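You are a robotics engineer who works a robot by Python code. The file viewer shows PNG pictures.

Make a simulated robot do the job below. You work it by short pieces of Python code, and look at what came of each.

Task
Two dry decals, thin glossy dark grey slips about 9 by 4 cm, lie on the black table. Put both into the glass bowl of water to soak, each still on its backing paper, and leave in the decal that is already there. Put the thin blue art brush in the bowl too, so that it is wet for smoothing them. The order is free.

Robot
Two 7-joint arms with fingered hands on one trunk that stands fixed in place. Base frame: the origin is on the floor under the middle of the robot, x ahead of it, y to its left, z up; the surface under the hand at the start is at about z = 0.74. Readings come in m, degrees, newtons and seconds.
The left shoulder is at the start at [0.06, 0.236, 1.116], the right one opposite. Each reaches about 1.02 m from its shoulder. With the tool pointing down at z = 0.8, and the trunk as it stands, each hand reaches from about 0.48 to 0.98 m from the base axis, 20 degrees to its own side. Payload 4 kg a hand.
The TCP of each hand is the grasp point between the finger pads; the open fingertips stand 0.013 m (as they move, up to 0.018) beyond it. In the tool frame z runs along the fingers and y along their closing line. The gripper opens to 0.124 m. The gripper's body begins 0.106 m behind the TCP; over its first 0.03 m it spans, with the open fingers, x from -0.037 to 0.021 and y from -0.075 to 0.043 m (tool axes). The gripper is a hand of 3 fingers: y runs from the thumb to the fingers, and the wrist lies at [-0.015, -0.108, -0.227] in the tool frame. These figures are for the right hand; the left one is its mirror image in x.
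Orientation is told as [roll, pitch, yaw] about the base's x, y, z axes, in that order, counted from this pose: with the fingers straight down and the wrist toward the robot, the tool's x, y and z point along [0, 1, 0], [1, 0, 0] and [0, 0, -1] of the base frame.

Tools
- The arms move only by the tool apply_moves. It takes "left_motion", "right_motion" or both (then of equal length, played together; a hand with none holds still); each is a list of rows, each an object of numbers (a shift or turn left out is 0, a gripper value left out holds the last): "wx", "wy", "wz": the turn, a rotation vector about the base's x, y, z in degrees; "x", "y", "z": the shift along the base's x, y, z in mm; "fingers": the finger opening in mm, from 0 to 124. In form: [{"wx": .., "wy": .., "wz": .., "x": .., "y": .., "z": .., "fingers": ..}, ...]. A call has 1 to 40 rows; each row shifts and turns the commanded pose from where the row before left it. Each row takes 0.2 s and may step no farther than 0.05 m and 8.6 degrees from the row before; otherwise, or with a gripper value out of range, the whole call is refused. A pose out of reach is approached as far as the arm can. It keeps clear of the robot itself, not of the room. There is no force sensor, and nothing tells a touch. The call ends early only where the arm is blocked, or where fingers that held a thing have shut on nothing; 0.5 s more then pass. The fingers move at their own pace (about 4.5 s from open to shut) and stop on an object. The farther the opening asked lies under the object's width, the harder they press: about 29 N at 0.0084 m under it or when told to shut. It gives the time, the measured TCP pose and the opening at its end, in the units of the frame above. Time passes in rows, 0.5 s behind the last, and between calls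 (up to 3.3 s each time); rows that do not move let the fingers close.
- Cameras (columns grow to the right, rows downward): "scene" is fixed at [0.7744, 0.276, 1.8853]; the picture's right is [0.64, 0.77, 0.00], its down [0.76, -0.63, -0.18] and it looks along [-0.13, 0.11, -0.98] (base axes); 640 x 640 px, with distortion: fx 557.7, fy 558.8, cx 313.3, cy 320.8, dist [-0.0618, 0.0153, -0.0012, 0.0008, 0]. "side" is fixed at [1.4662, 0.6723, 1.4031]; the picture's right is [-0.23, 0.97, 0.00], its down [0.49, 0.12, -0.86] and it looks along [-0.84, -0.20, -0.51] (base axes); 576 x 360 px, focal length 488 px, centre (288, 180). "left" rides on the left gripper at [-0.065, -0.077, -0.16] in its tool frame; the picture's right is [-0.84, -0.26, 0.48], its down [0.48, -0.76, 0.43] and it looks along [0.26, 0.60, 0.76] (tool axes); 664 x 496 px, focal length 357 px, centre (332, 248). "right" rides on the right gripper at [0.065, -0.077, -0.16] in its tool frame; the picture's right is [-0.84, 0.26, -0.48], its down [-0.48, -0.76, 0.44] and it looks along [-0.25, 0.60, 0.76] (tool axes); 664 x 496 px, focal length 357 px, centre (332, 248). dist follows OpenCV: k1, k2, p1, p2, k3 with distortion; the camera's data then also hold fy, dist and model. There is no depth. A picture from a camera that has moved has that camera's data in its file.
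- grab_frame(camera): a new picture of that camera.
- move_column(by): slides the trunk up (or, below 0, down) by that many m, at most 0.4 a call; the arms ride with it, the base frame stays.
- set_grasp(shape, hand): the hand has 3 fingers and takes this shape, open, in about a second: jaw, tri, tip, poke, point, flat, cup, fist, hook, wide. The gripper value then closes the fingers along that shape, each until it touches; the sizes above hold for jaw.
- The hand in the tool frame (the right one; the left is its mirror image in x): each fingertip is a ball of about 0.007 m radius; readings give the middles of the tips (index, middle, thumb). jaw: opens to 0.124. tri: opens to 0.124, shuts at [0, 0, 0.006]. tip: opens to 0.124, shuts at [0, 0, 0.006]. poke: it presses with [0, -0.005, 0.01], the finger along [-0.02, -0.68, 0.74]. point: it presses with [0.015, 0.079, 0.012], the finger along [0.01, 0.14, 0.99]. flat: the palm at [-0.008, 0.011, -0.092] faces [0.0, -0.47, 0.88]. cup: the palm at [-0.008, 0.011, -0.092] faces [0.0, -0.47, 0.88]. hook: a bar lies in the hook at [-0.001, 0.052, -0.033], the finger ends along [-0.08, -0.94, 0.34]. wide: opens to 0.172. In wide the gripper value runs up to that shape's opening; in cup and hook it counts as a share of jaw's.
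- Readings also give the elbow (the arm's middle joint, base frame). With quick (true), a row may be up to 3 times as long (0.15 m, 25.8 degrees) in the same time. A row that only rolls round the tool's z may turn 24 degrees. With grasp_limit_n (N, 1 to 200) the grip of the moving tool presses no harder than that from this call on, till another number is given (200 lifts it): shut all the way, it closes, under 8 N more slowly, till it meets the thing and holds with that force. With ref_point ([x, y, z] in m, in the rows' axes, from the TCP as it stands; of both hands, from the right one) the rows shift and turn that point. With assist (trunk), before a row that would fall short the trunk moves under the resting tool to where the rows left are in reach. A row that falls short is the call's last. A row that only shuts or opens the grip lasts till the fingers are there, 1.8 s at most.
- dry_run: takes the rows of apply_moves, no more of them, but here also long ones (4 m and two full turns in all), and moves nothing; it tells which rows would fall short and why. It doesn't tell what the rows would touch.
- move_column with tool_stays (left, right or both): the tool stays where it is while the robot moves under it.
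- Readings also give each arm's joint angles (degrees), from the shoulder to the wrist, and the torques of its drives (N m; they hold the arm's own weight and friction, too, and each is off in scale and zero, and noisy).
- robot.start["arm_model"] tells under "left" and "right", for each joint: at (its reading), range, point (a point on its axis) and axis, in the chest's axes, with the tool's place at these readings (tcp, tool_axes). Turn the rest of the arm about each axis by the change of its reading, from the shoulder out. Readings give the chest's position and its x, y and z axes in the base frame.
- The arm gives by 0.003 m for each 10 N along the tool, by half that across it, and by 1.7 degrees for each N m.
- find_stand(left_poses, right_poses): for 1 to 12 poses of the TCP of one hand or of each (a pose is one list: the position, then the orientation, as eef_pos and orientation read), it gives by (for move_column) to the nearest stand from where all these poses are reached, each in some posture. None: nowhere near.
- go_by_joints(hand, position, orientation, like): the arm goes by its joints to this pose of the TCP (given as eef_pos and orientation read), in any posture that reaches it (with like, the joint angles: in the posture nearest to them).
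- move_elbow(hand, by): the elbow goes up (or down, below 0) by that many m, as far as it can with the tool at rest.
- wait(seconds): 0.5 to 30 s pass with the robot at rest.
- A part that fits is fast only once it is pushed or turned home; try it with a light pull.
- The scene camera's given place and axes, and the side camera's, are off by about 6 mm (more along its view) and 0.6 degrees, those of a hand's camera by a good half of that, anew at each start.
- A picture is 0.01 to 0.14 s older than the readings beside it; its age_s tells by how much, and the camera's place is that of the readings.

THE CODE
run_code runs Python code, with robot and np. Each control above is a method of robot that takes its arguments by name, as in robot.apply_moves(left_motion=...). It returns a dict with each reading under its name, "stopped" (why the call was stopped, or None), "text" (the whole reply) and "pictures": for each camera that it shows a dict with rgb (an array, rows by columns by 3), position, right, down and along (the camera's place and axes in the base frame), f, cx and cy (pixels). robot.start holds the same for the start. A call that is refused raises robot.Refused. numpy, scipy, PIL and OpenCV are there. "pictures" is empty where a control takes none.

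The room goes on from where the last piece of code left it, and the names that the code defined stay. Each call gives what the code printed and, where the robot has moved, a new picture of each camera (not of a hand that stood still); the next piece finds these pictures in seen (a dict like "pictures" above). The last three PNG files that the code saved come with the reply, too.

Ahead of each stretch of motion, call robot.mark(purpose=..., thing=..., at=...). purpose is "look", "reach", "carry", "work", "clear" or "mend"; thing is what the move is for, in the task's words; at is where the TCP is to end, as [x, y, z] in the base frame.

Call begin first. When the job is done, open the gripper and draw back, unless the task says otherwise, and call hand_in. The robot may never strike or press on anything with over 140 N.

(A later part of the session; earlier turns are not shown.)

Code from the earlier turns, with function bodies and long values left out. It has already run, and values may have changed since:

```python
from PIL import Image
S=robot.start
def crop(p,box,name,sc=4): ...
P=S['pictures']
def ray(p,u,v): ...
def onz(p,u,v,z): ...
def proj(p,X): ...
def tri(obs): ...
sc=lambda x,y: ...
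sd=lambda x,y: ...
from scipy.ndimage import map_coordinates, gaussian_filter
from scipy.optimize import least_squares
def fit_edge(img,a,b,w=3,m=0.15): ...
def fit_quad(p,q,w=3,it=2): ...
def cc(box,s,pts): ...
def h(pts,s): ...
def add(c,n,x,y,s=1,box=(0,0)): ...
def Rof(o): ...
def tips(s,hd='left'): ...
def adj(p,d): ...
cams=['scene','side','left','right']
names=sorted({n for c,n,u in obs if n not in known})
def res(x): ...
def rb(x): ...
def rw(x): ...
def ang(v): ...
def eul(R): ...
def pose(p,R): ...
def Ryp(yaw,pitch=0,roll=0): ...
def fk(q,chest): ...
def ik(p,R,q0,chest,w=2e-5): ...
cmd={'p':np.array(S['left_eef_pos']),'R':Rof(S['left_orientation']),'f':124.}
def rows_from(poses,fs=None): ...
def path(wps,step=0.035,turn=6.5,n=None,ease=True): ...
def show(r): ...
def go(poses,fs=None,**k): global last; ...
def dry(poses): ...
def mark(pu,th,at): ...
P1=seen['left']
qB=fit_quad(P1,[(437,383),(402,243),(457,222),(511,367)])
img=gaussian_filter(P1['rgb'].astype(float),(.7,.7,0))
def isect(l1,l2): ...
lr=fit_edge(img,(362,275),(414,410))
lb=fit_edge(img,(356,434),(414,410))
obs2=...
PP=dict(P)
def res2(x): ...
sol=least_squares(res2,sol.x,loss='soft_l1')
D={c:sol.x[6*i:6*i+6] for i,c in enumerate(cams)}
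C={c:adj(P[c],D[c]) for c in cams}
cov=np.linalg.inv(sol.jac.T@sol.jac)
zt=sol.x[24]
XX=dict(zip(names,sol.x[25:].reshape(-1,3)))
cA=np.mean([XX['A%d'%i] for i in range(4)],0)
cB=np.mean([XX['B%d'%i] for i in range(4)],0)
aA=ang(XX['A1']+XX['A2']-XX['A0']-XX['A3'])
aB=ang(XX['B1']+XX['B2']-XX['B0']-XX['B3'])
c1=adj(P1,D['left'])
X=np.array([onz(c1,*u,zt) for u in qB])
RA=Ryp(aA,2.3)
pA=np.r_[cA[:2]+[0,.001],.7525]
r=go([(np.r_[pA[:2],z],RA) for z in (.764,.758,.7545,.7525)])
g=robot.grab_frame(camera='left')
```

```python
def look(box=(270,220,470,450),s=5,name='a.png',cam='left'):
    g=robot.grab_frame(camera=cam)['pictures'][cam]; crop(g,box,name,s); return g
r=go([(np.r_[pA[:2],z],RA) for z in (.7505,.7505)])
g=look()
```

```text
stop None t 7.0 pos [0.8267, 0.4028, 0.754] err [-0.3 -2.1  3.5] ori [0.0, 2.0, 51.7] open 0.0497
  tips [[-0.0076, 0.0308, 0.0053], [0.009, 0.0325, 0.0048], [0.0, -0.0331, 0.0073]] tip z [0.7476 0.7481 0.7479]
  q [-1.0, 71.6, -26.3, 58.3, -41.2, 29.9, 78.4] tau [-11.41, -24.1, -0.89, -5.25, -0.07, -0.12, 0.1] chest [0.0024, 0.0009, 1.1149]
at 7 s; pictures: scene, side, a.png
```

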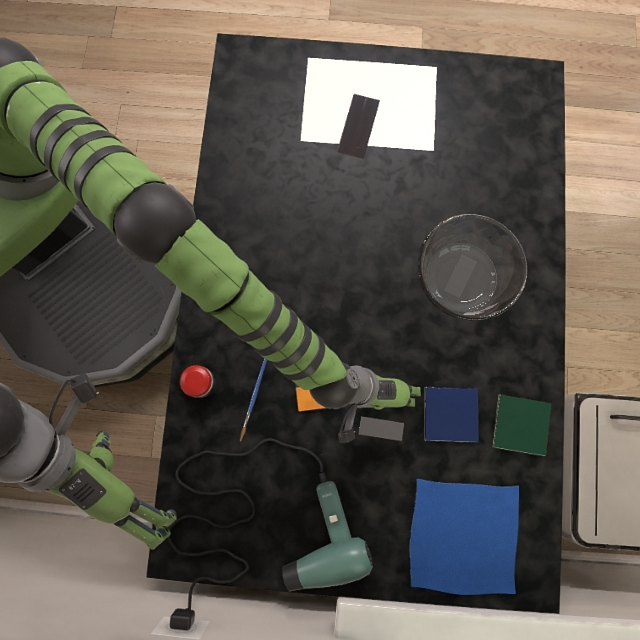

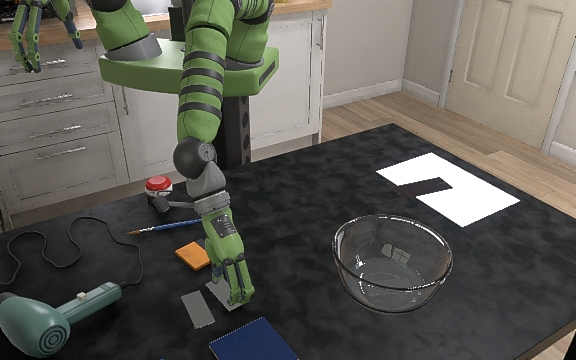

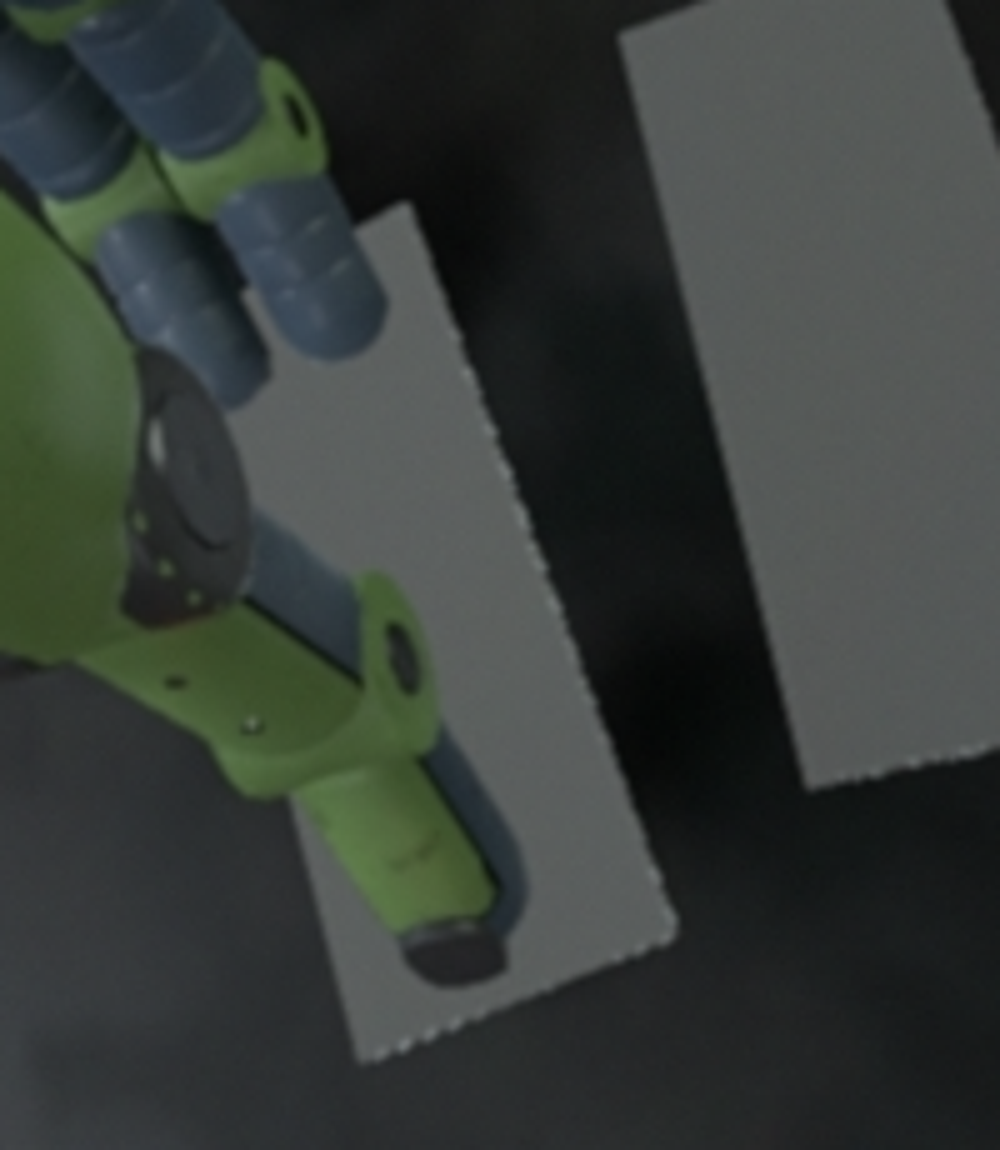

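```python
r=go([(np.r_[pA[:2],.7502],RA)]*4,[46,42,38,38],grasp_limit_n=12)
g=look(); look((195,255,275,325),12,'b.png','side')
```

```text
stop stopped in row 1 (left hand): the held thing left the tool; the commanded pose is now the measured one t 8.5 pos [0.8275, 0.4033, 0.7544] err [ 0.5 -1.6  4.2] ori [0.0, 2.1, 51.5] open 0.0483
  tips [[-0.0077, 0.03, 0.0057], [0.0091, 0.0307, 0.0044], [0.0, -0.0331, 0.0073]] tip z [0.7476 0.7489 0.7483]
  q [-0.8, 71.6, -25.9, 58.0, -41.0, 30.4, 77.9] tau [-11.74, -28.41, -1.61, -7.04, -0.29, -0.2, 0.18] chest [0.0029, 0.0011, 1.1148]
clock: 8.5
left_eef_pos: [0.8275, 0.4033, 0.7544]
left_orientation: [0.0, 2.1, 51.5]
left_opening: 0.0483
left_shape: jaw
left_fingertips: [[-0.0077, 0.03, 0.0057], [0.0091, 0.0307, 0.0044], [0.0, -0.0331, 0.0073]]
left_joint angles: [-0.8, 71.6, -25.9, 58.0, -41.0, 30.4, 77.9]
left_joint torques: [-11.74, -28.41, -1.61, -7.04, -0.29, -0.2, 0.18]
left_elbow: [0.4509, 0.2778, 1.199]
right_eef_pos: [0.6817, 0.0411, 1.1297]
right_orientation: [0.0, 0.1, -0.1]
right_opening: 0.1235
right_shape: jaw
right_fingertips: [[0.0079, 0.0689, 0.0047], [-0.0094, 0.0688, 0.0049], [-0.0002, -0.0687, 0.0024]]
right_joint angles: [-49.5, 38.9, -25.5, 84.5, -29.6, 38.9, 45.6]
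right_joint torques: [-6.89, -18.29, 0.78, -8.41, -0.3, -0.53, 0.09]
right_elbow: [0.255, -0.1468, 1.4545]
left joints allow a turn about the tool's z of: [100.0, -30.0]
trunk travel left (down, up): [-0.479, 0.111]
chest position: [0.0029, 0.0011, 1.1148]
chest axes: [[1.0, 0.0, -0.0028], [0.0, 1.0, -0.0008], [0.0028, 0.0008, 1.0]]
stopped in row 1 (left hand): the held thing left the tool; the commanded pose is now the measured one
at 8 s; pictures: scene, side, a.png, b.png
```

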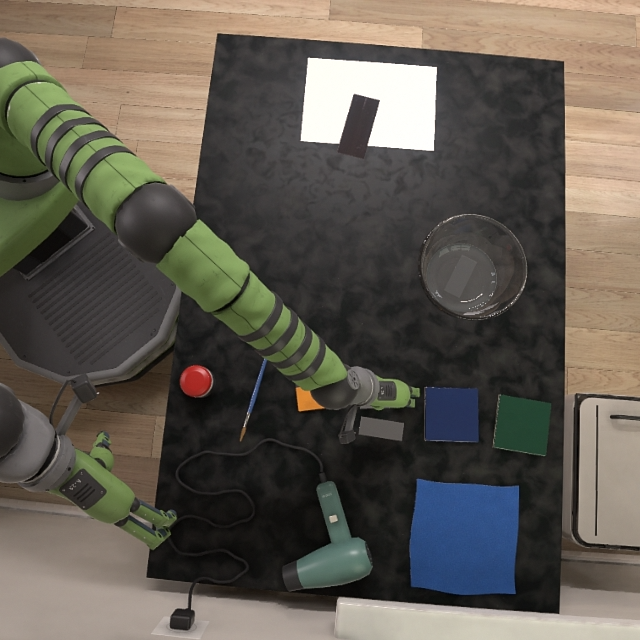

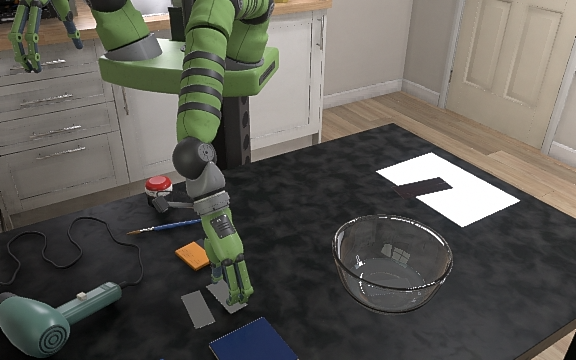

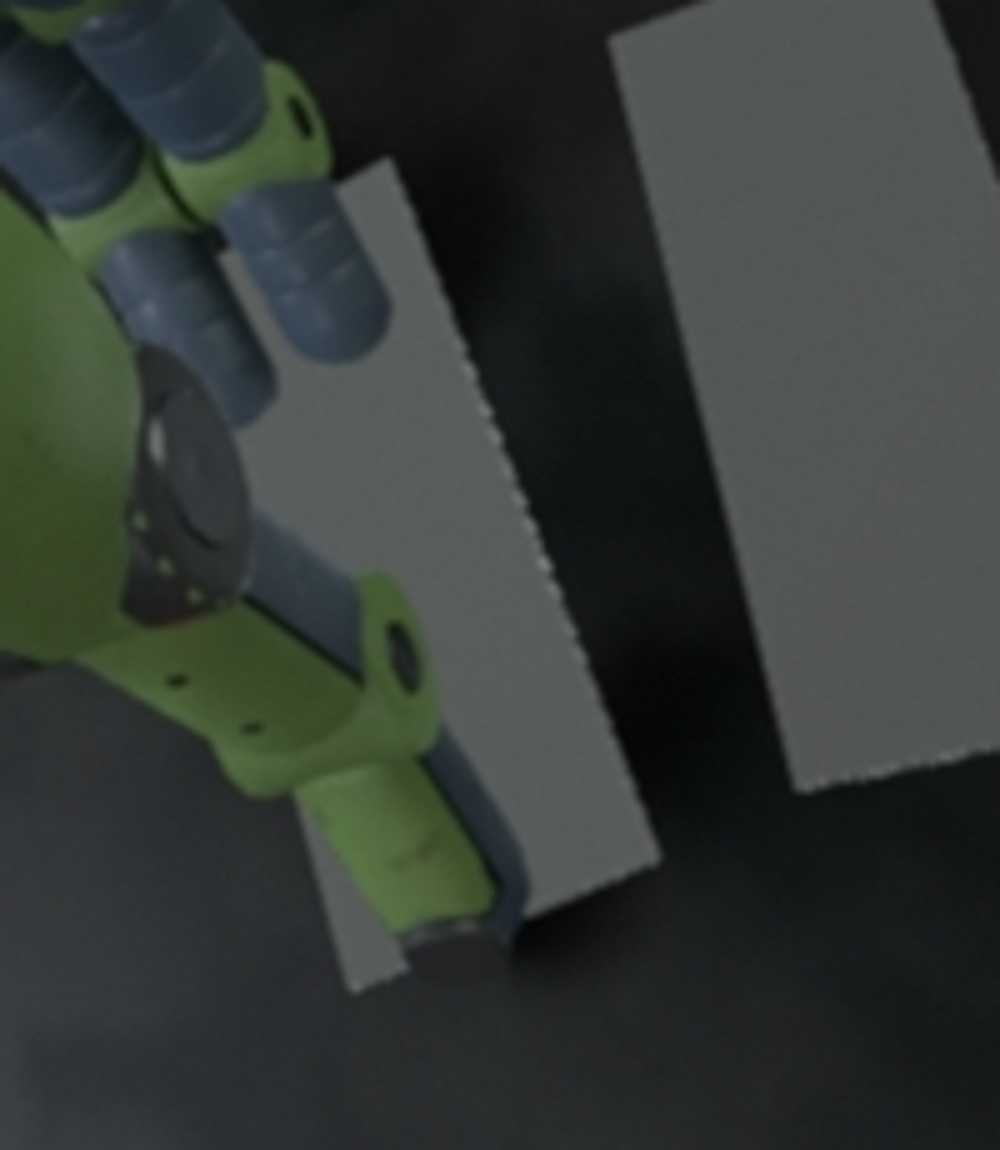

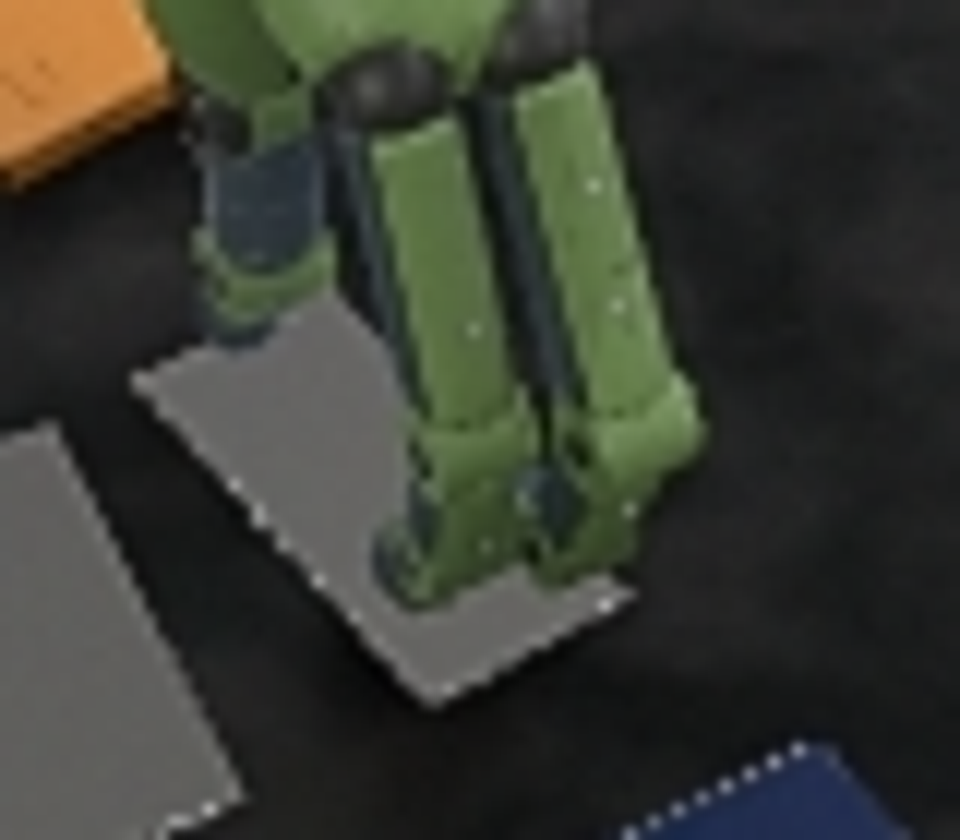

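```python
def sync(r):
    cmd['p']=np.array(r['left_eef_pos']);cmd['R']=Rof(r['left_orientation'])
sync(r)
cg=adj(g,D['left'])
pts=cc((270,220),5,[(354,995),(662,861),(389,156),(215,255),(797,795),(610,40)])
X=np.array([onz(cg,*u,zt) for u in pts]);print(X);print(np.linalg.norm(X[1]-X[0]),np.linalg.norm(X[2]-X[1]),ang(X[2]-X[1]))
print(XX['A0'],XX['A3'],XX['A2'],XX['B0'],XX['B1']); print(tips(r))
im=Image.fromarray(np.clip(g['rgb'].astype(float)*2.2,0,255).astype(np.uint8)).crop((320,360,420,440)).resize((1200,960),Image.BICUBIC);im.save('a.png')
```

```text
[[0.791  0.3831 0.7394]
 [0.8193 0.3608 0.7394]
 [0.8743 0.4305 0.7394]
 [0.8534 0.4471 0.7394]
 [0.8314 0.3521 0.7394]
 [0.8981 0.4101 0.7394]]
0.03594119807273771 0.0888090757023989 51.67169729438794
[0.7851 0.3807 0.7393] [0.8133 0.3575 0.7395] [0.8691 0.4273 0.7394] [0.8309 0.3532 0.7394] [0.8985 0.4122 0.7393]
[[0.8521 0.4218 0.7476]
 [0.8394 0.4328 0.7489]
 [0.8067 0.3772 0.7483]]
at 8 s; pictures: a.png
```

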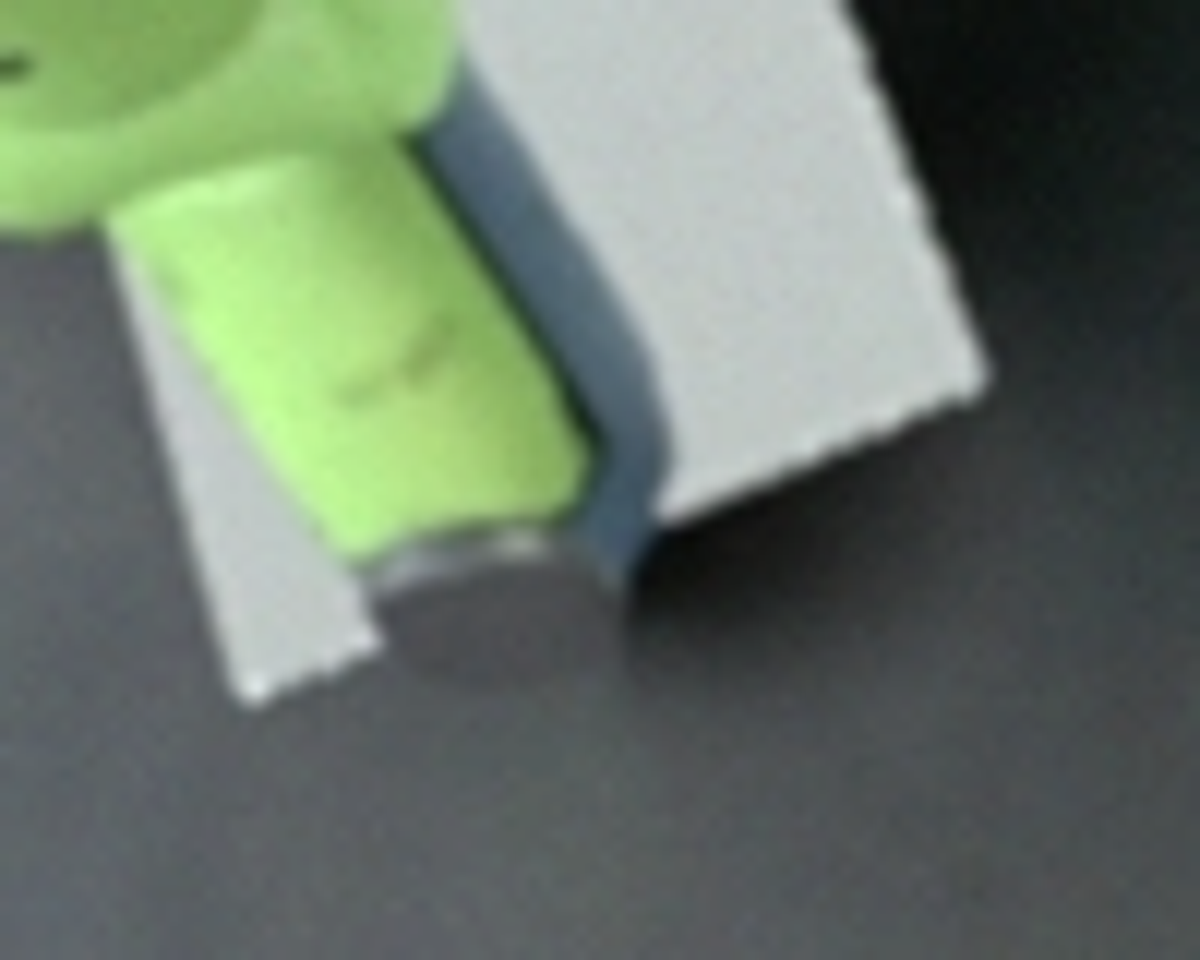

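```python
def toolcam(g,r,hd='left'):
    R=Rof(r[hd+'_orientation']);p=np.array(r[hd+'_eef_pos']);q=dict(g)
    q['position']=R.T@(g['position']-p)
    for k in('right','down','along'): q[k]=R.T@g[k]
    return q
for nm,cam in(('adj',toolcam(cg,r)),('raw',toolcam(g,r))):
    print(nm,cam['position'],[proj(cam,t).round(1) for t in r['left_fingertips']])
    for u in cc((320,360),12,[(530,685),(470,545),(520,582)]):
        o,d=ray(cam,*u); print('  ',o+d*(0-o[0])/d[0])
gr=robot.grab_frame(camera='right')['pictures']['right']
def bright(g,box,s,name,k=1.8):
    im=Image.fromarray(np.clip(g['rgb'].astype(float)*k,0,255).astype(np.uint8)).crop(box);im.resize((im.width*s,im.height*s),Image.BICUBIC).save(name)
bright(gr,(315,195,395,260),14,'a.png')
bright(P['side'],(0,10,100,85),12,'b.png',1.4)
bright(gr,(0,100,120,260),7,'c.png',1.6)
```

```text
adj [-0.0702 -0.0794 -0.1644] [array([334.4, 282.4]), array([309.6, 293.5]), array([356.3, 395.3])]
   [ 0.     -0.0431  0.0086]
   [ 0.     -0.0378  0.0067]
   [ 0.     -0.0389  0.0107]
raw [-0.0661 -0.0757 -0.1595] [array([337.9, 281.7]), array([312.2, 293.1]), array([361.2, 399.1])]
   [ 0.     -0.0413  0.004 ]
   [ 0.     -0.0363  0.0022]
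   [ 0.     -0.0373  0.006 ]
at 8 s; pictures: a.png, b.png, c.png
```

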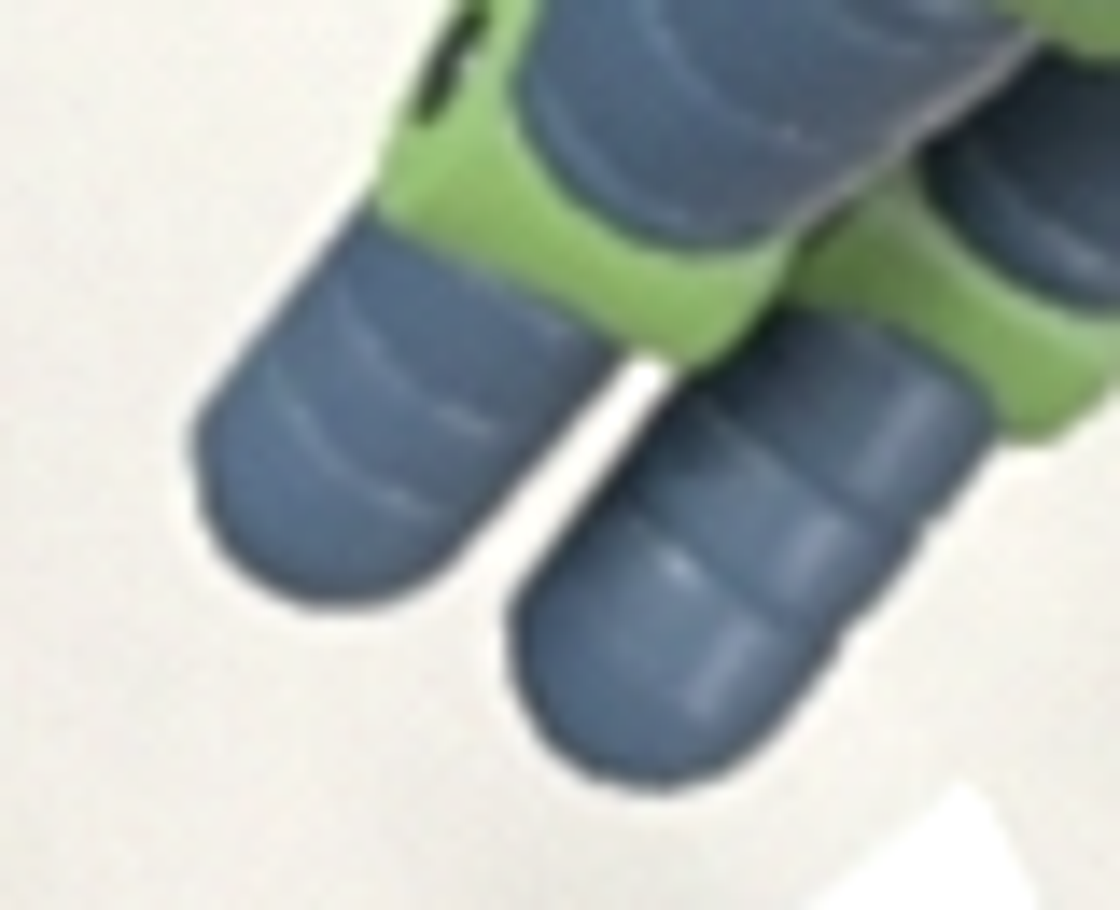

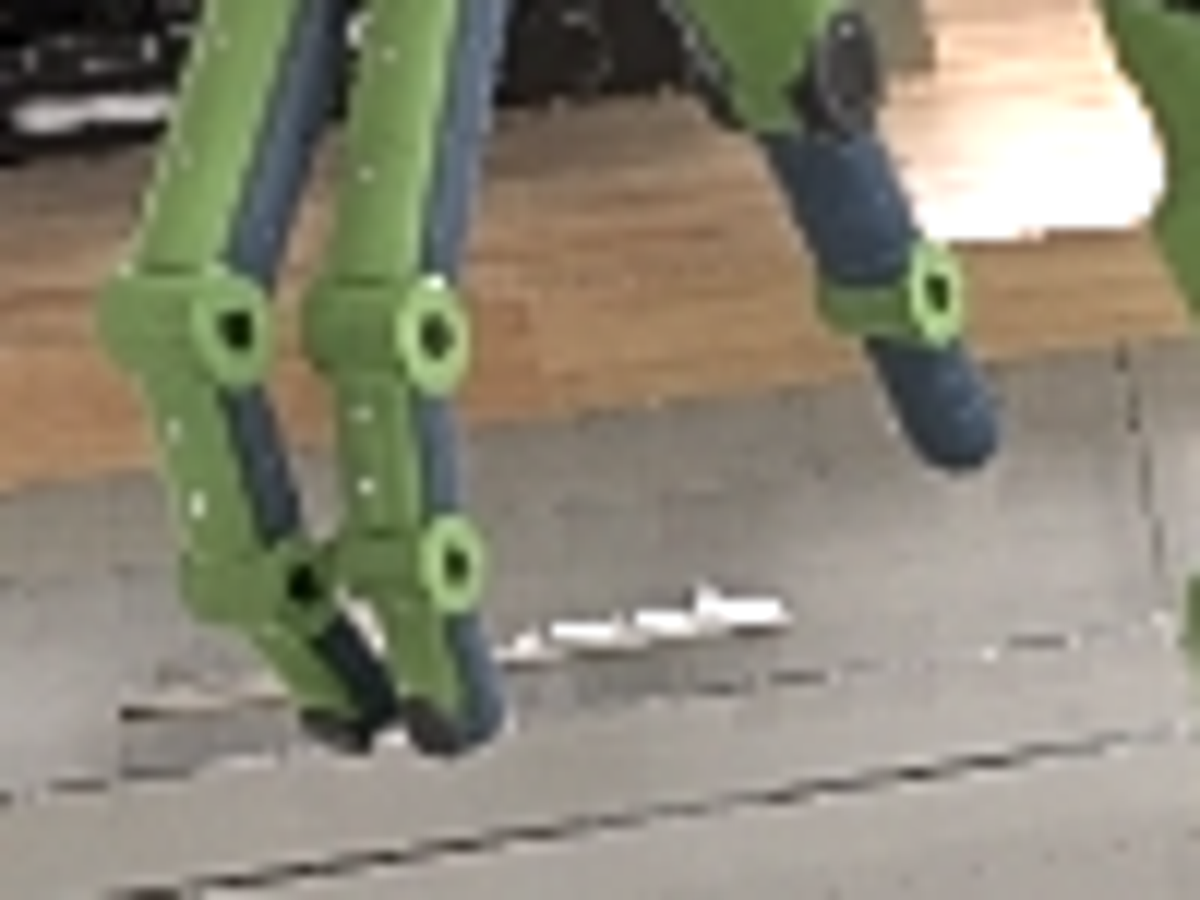

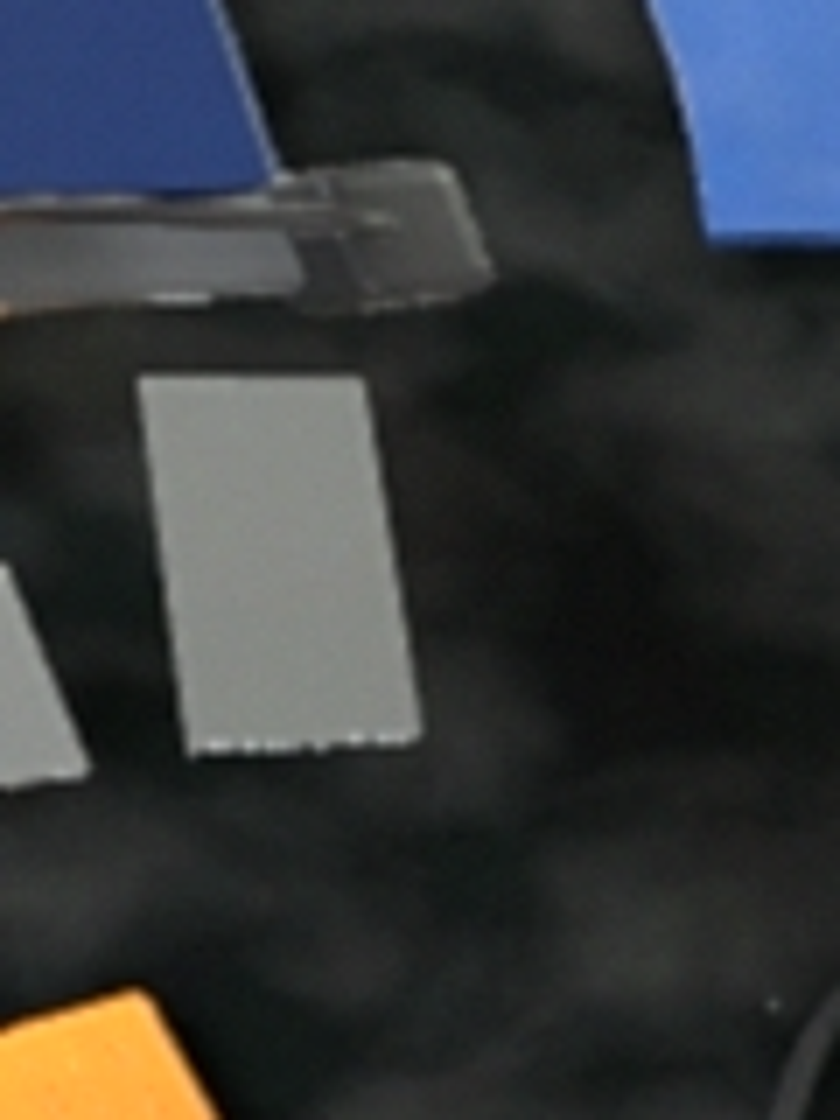

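```python
p=cmd['p'].copy();R=cmd['R']
r=go([(np.r_[p[:2],z],R) for z in (.7522,.7515,.7513,.7512,.7511)],[48,45,41,37,34])
g=look(); _=look((195,255,275,325),12,'b.png','side')
```

```text
stop None t 10.6 pos [0.8276, 0.4035, 0.7545] err [0.1 0.2 3.4] ori [-0.1, 2.2, 51.5] open 0.0344
  tips [[-0.0074, 0.0243, 0.0044], [0.0083, 0.0244, 0.005], [-0.0004, -0.0267, 0.0086]] tip z [0.7492 0.7486 0.7469]
  q [-0.6, 71.6, -25.8, 57.8, -40.9, 30.3, 77.7] tau [-10.59, -23.09, -0.99, -4.69, -0.13, 0.1, 0.05] chest [0.0025, 0.0009, 1.1149]
at 11 s; pictures: scene, left, side, a.png, b.png
```

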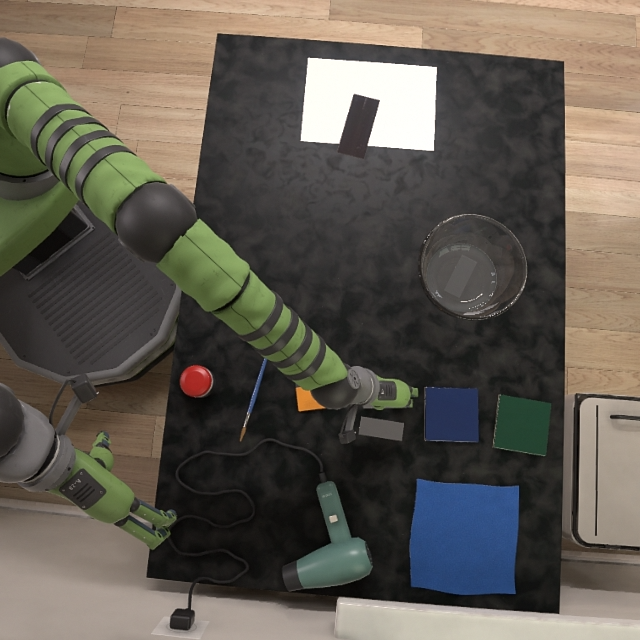

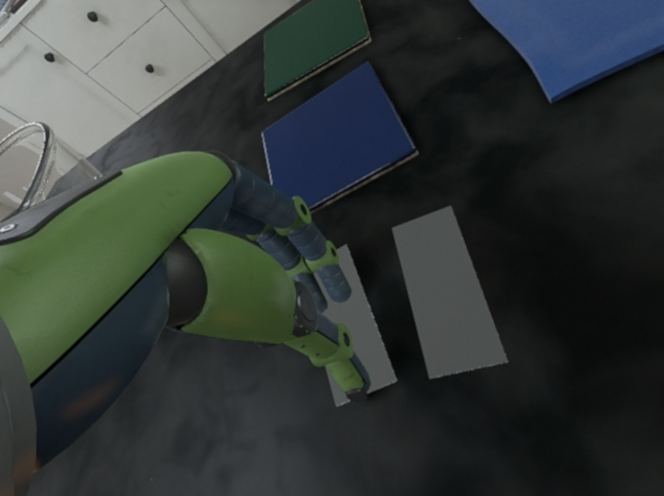

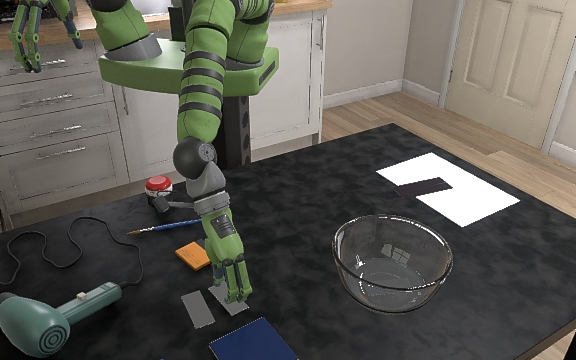

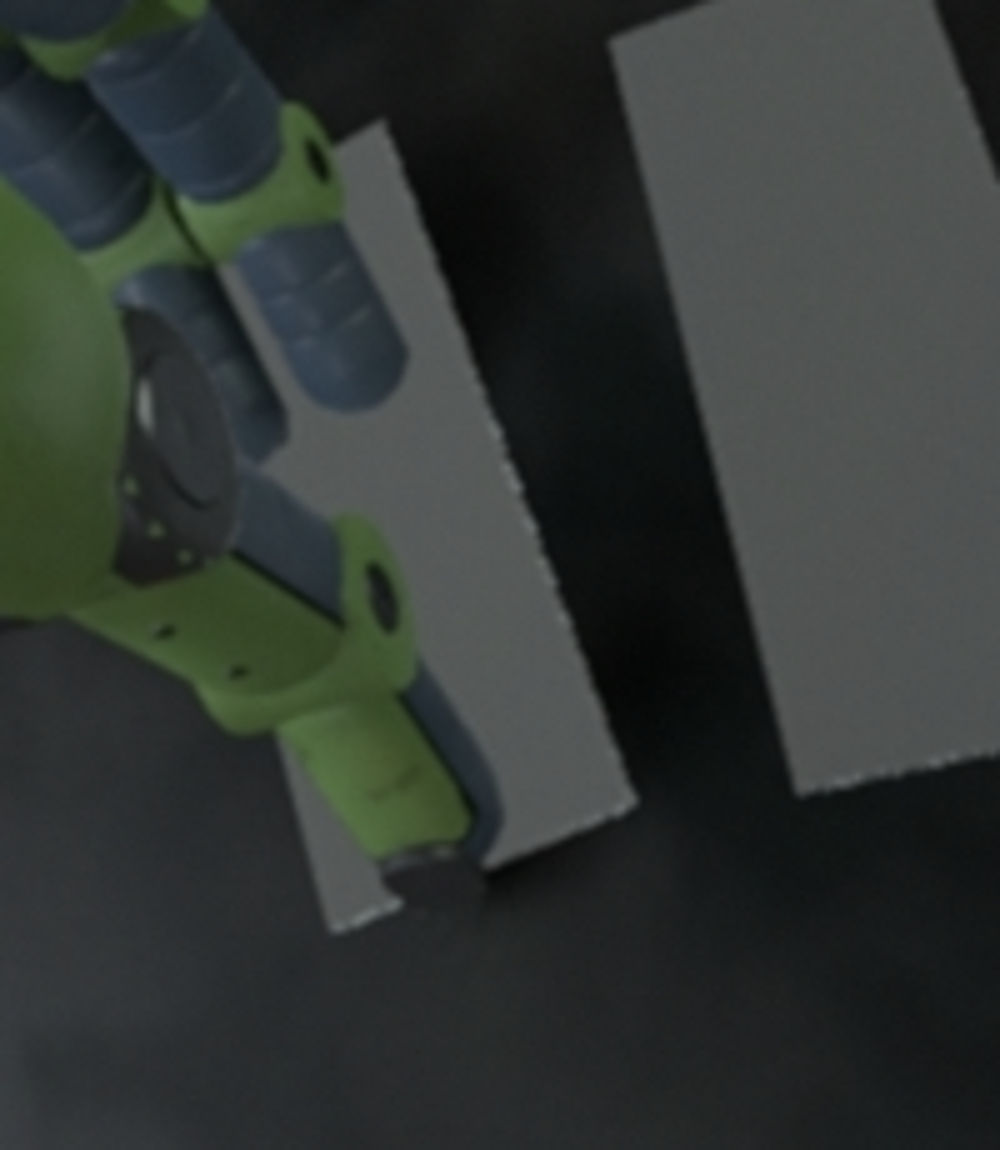

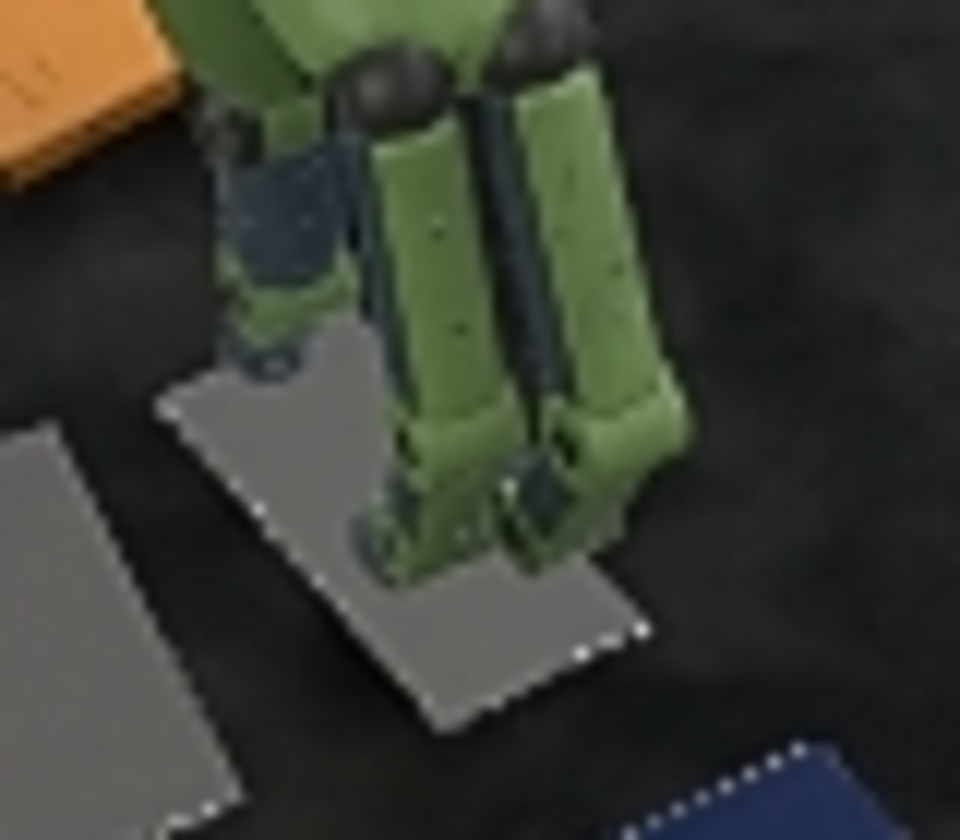

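```python
def totool(X,r,hd): return Rof(r[hd+'_orientation']).T@(X-np.array(r[hd+'_eef_pos']))
for nm,a,b_ in [('th MCP',(850,75),(342,389)),('th IP',(935,290),(286,454)),('ix PIP',(437,335),(374,170)),('ix DIP',(455,565),(347,199))]:
    X,e=tri([(C['side'],*cc((0,10),12,[a])[0]),(C['right'],*b_)]); print(nm,totool(X,S,'right'),e)
cam=toolcam(adj(g,D['left']),r)
for nm,u in zip(['MCP','IP','ixPIP','ixDIP'],cc((270,220),5,[(180,420),(380,595),(165,-55),(315,160)])):
    o,d=ray(cam,*u); print(nm,[(o+d*(x-o[0])/d[0]).round(3) for x in(-0.009,-0.015,-0.02,-0.025)])
gs=adj(seen['side'],D['side'])
for nm,a,b_ in [('MCP',(222,125),(180,420)),('IP',(232,282),(380,595)),('PIP',(405,437),(165,-55)),('DIP',(385,495),(315,160))]:
    X,e=tri([(gs,*cc((195,255),12,[a])[0]),(adj(g,D['left']),*cc((270,220),5,[b_])[0])]); print(nm,totool(X,r,'left'),e)
bright(seen['side'],(140,150,290,330),6,'a.png',1.5)
```

```text
th MCP [ 0.0133 -0.0443 -0.0616] [0.0005, 0.0005]
th IP [ 0.0087 -0.0602 -0.0237] [0.0003, 0.0003]
ix PIP [ 0.0184  0.0649 -0.0493] [0.0004, 0.0004]
ix DIP [ 0.0162  0.0705 -0.0175] [0.0004, 0.0004]
MCP [array([-0.009, -0.003, -0.042]), array([-0.015, -0.01 , -0.054]), array([-0.02 , -0.017, -0.065]), array([-0.025, -0.023, -0.075])]
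IP [array([-0.009, -0.011, -0.009]), array([-0.015, -0.018, -0.025]), array([-0.02 , -0.023, -0.037]), array([-0.025, -0.029, -0.05 ])]
ixPIP [array([-0.009,  0.077, -0.014]), array([-0.015,  0.061, -0.029]), array([-0.02 ,  0.049, -0.041]), array([-0.025,  0.036, -0.054])]
ixDIP [array([-0.009,  0.058,  0.014]), array([-0.015,  0.044, -0.003]), array([-0.02 ,  0.033, -0.018]), array([-0.025,  0.022, -0.033])]
MCP [-0.0147 -0.0108 -0.0553] [0.0007, 0.0007]
IP [-0.0123 -0.0149 -0.0186] [0.0004, 0.0004]
PIP [-0.0197  0.0486 -0.0416] [0.0003, 0.0003]
DIP [-0.0173  0.0353 -0.0157] [0.0018, 0.0018]
at 11 s; pictures: a.png
```

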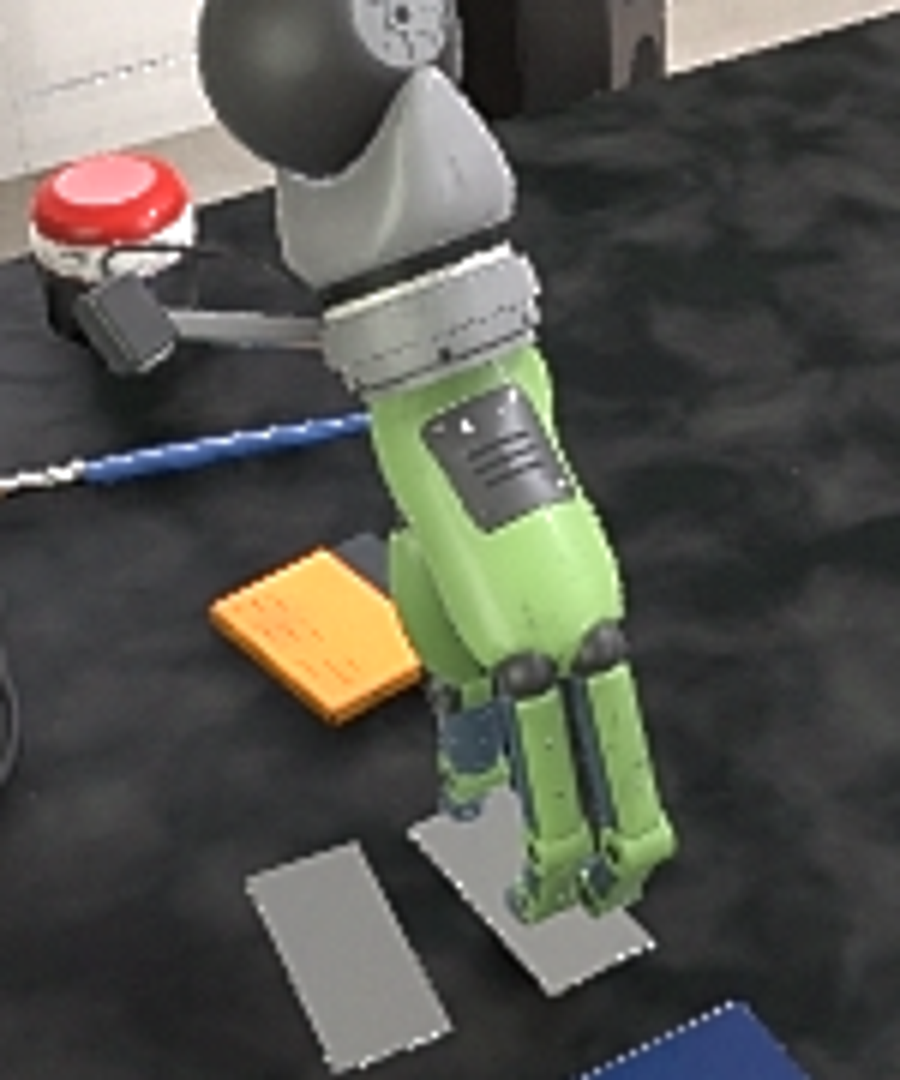

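```python
mark('work','first dry decal',[*p[:2],.753])
r=go([(np.r_[p[:2],z],Ryp(51.5,pt)) for z,pt in ((.7508,4),(.7505,5),(.7505,5.3),(.7505,5.6),(.7505,5.9))],[34,34,30,27,24])
g=look(); _=look((195,255,275,325),12,'b.png','side')
```

```text
stop stopped in row 5 (left hand): the held thing left the tool; the commanded pose is now the measured one t 12.7 pos [0.828, 0.4033, 0.7548] err [0.5 0.  4.3] ori [-0.1, 6.0, 51.8] open 0.0262
  tips [[-0.0078, 0.0179, 0.0051], [0.009, 0.0185, 0.0051], [0.0001, -0.022, 0.0074]] tip z [0.7479 0.7478 0.7497]
  q [2.8, 71.7, -20.7, 53.7, -38.2, 34.5, 71.3] tau [-10.89, -27.24, -0.47, -6.62, -0.17, -0.09, 0.08] chest [0.0027, 0.001, 1.1148]
clock: 12.7
left_eef_pos: [0.828, 0.4033, 0.7548]
left_orientation: [-0.1, 6.0, 51.8]
left_opening: 0.0262
left_shape: jaw
left_fingertips: [[-0.0078, 0.0179, 0.0051], [0.009, 0.0185, 0.0051], [0.0001, -0.022, 0.0074]]
left_joint angles: [2.8, 71.7, -20.7, 53.7, -38.2, 34.5, 71.3]
left_joint torques: [-10.89, -27.24, -0.47, -6.62, -0.17, -0.09, 0.08]
left_elbow: [0.4476, 0.2979, 1.1892]
right_eef_pos: [0.6817, 0.0411, 1.1297]
right_orientation: [0.0, 0.1, -0.1]
right_opening: 0.1235
right_shape: jaw
right_fingertips: [[0.0079, 0.0689, 0.0047], [-0.0094, 0.0688, 0.0049], [-0.0002, -0.0687, 0.0024]]
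right_joint angles: [-49.4, 38.9, -25.5, 84.4, -29.6, 38.9, 45.6]
right_joint torques: [-6.9, -18.68, 0.68, -8.0, -0.32, -0.5, -0.06]
right_elbow: [0.255, -0.1468, 1.4545]
left joints allow a turn about the tool's z of: [90.0, -30.0]
trunk travel left (down, up): [-0.479, 0.111]
chest position: [0.0027, 0.001, 1.1148]
chest axes: [[1.0, 0.0, -0.0026], [0.0, 1.0, -0.0007], [0.0026, 0.0007, 1.0]]
stopped in row 5 (left hand): the held thing left the tool; the commanded pose is now the measured one
at 13 s; pictures: scene, left, side, a.png, b.png
```

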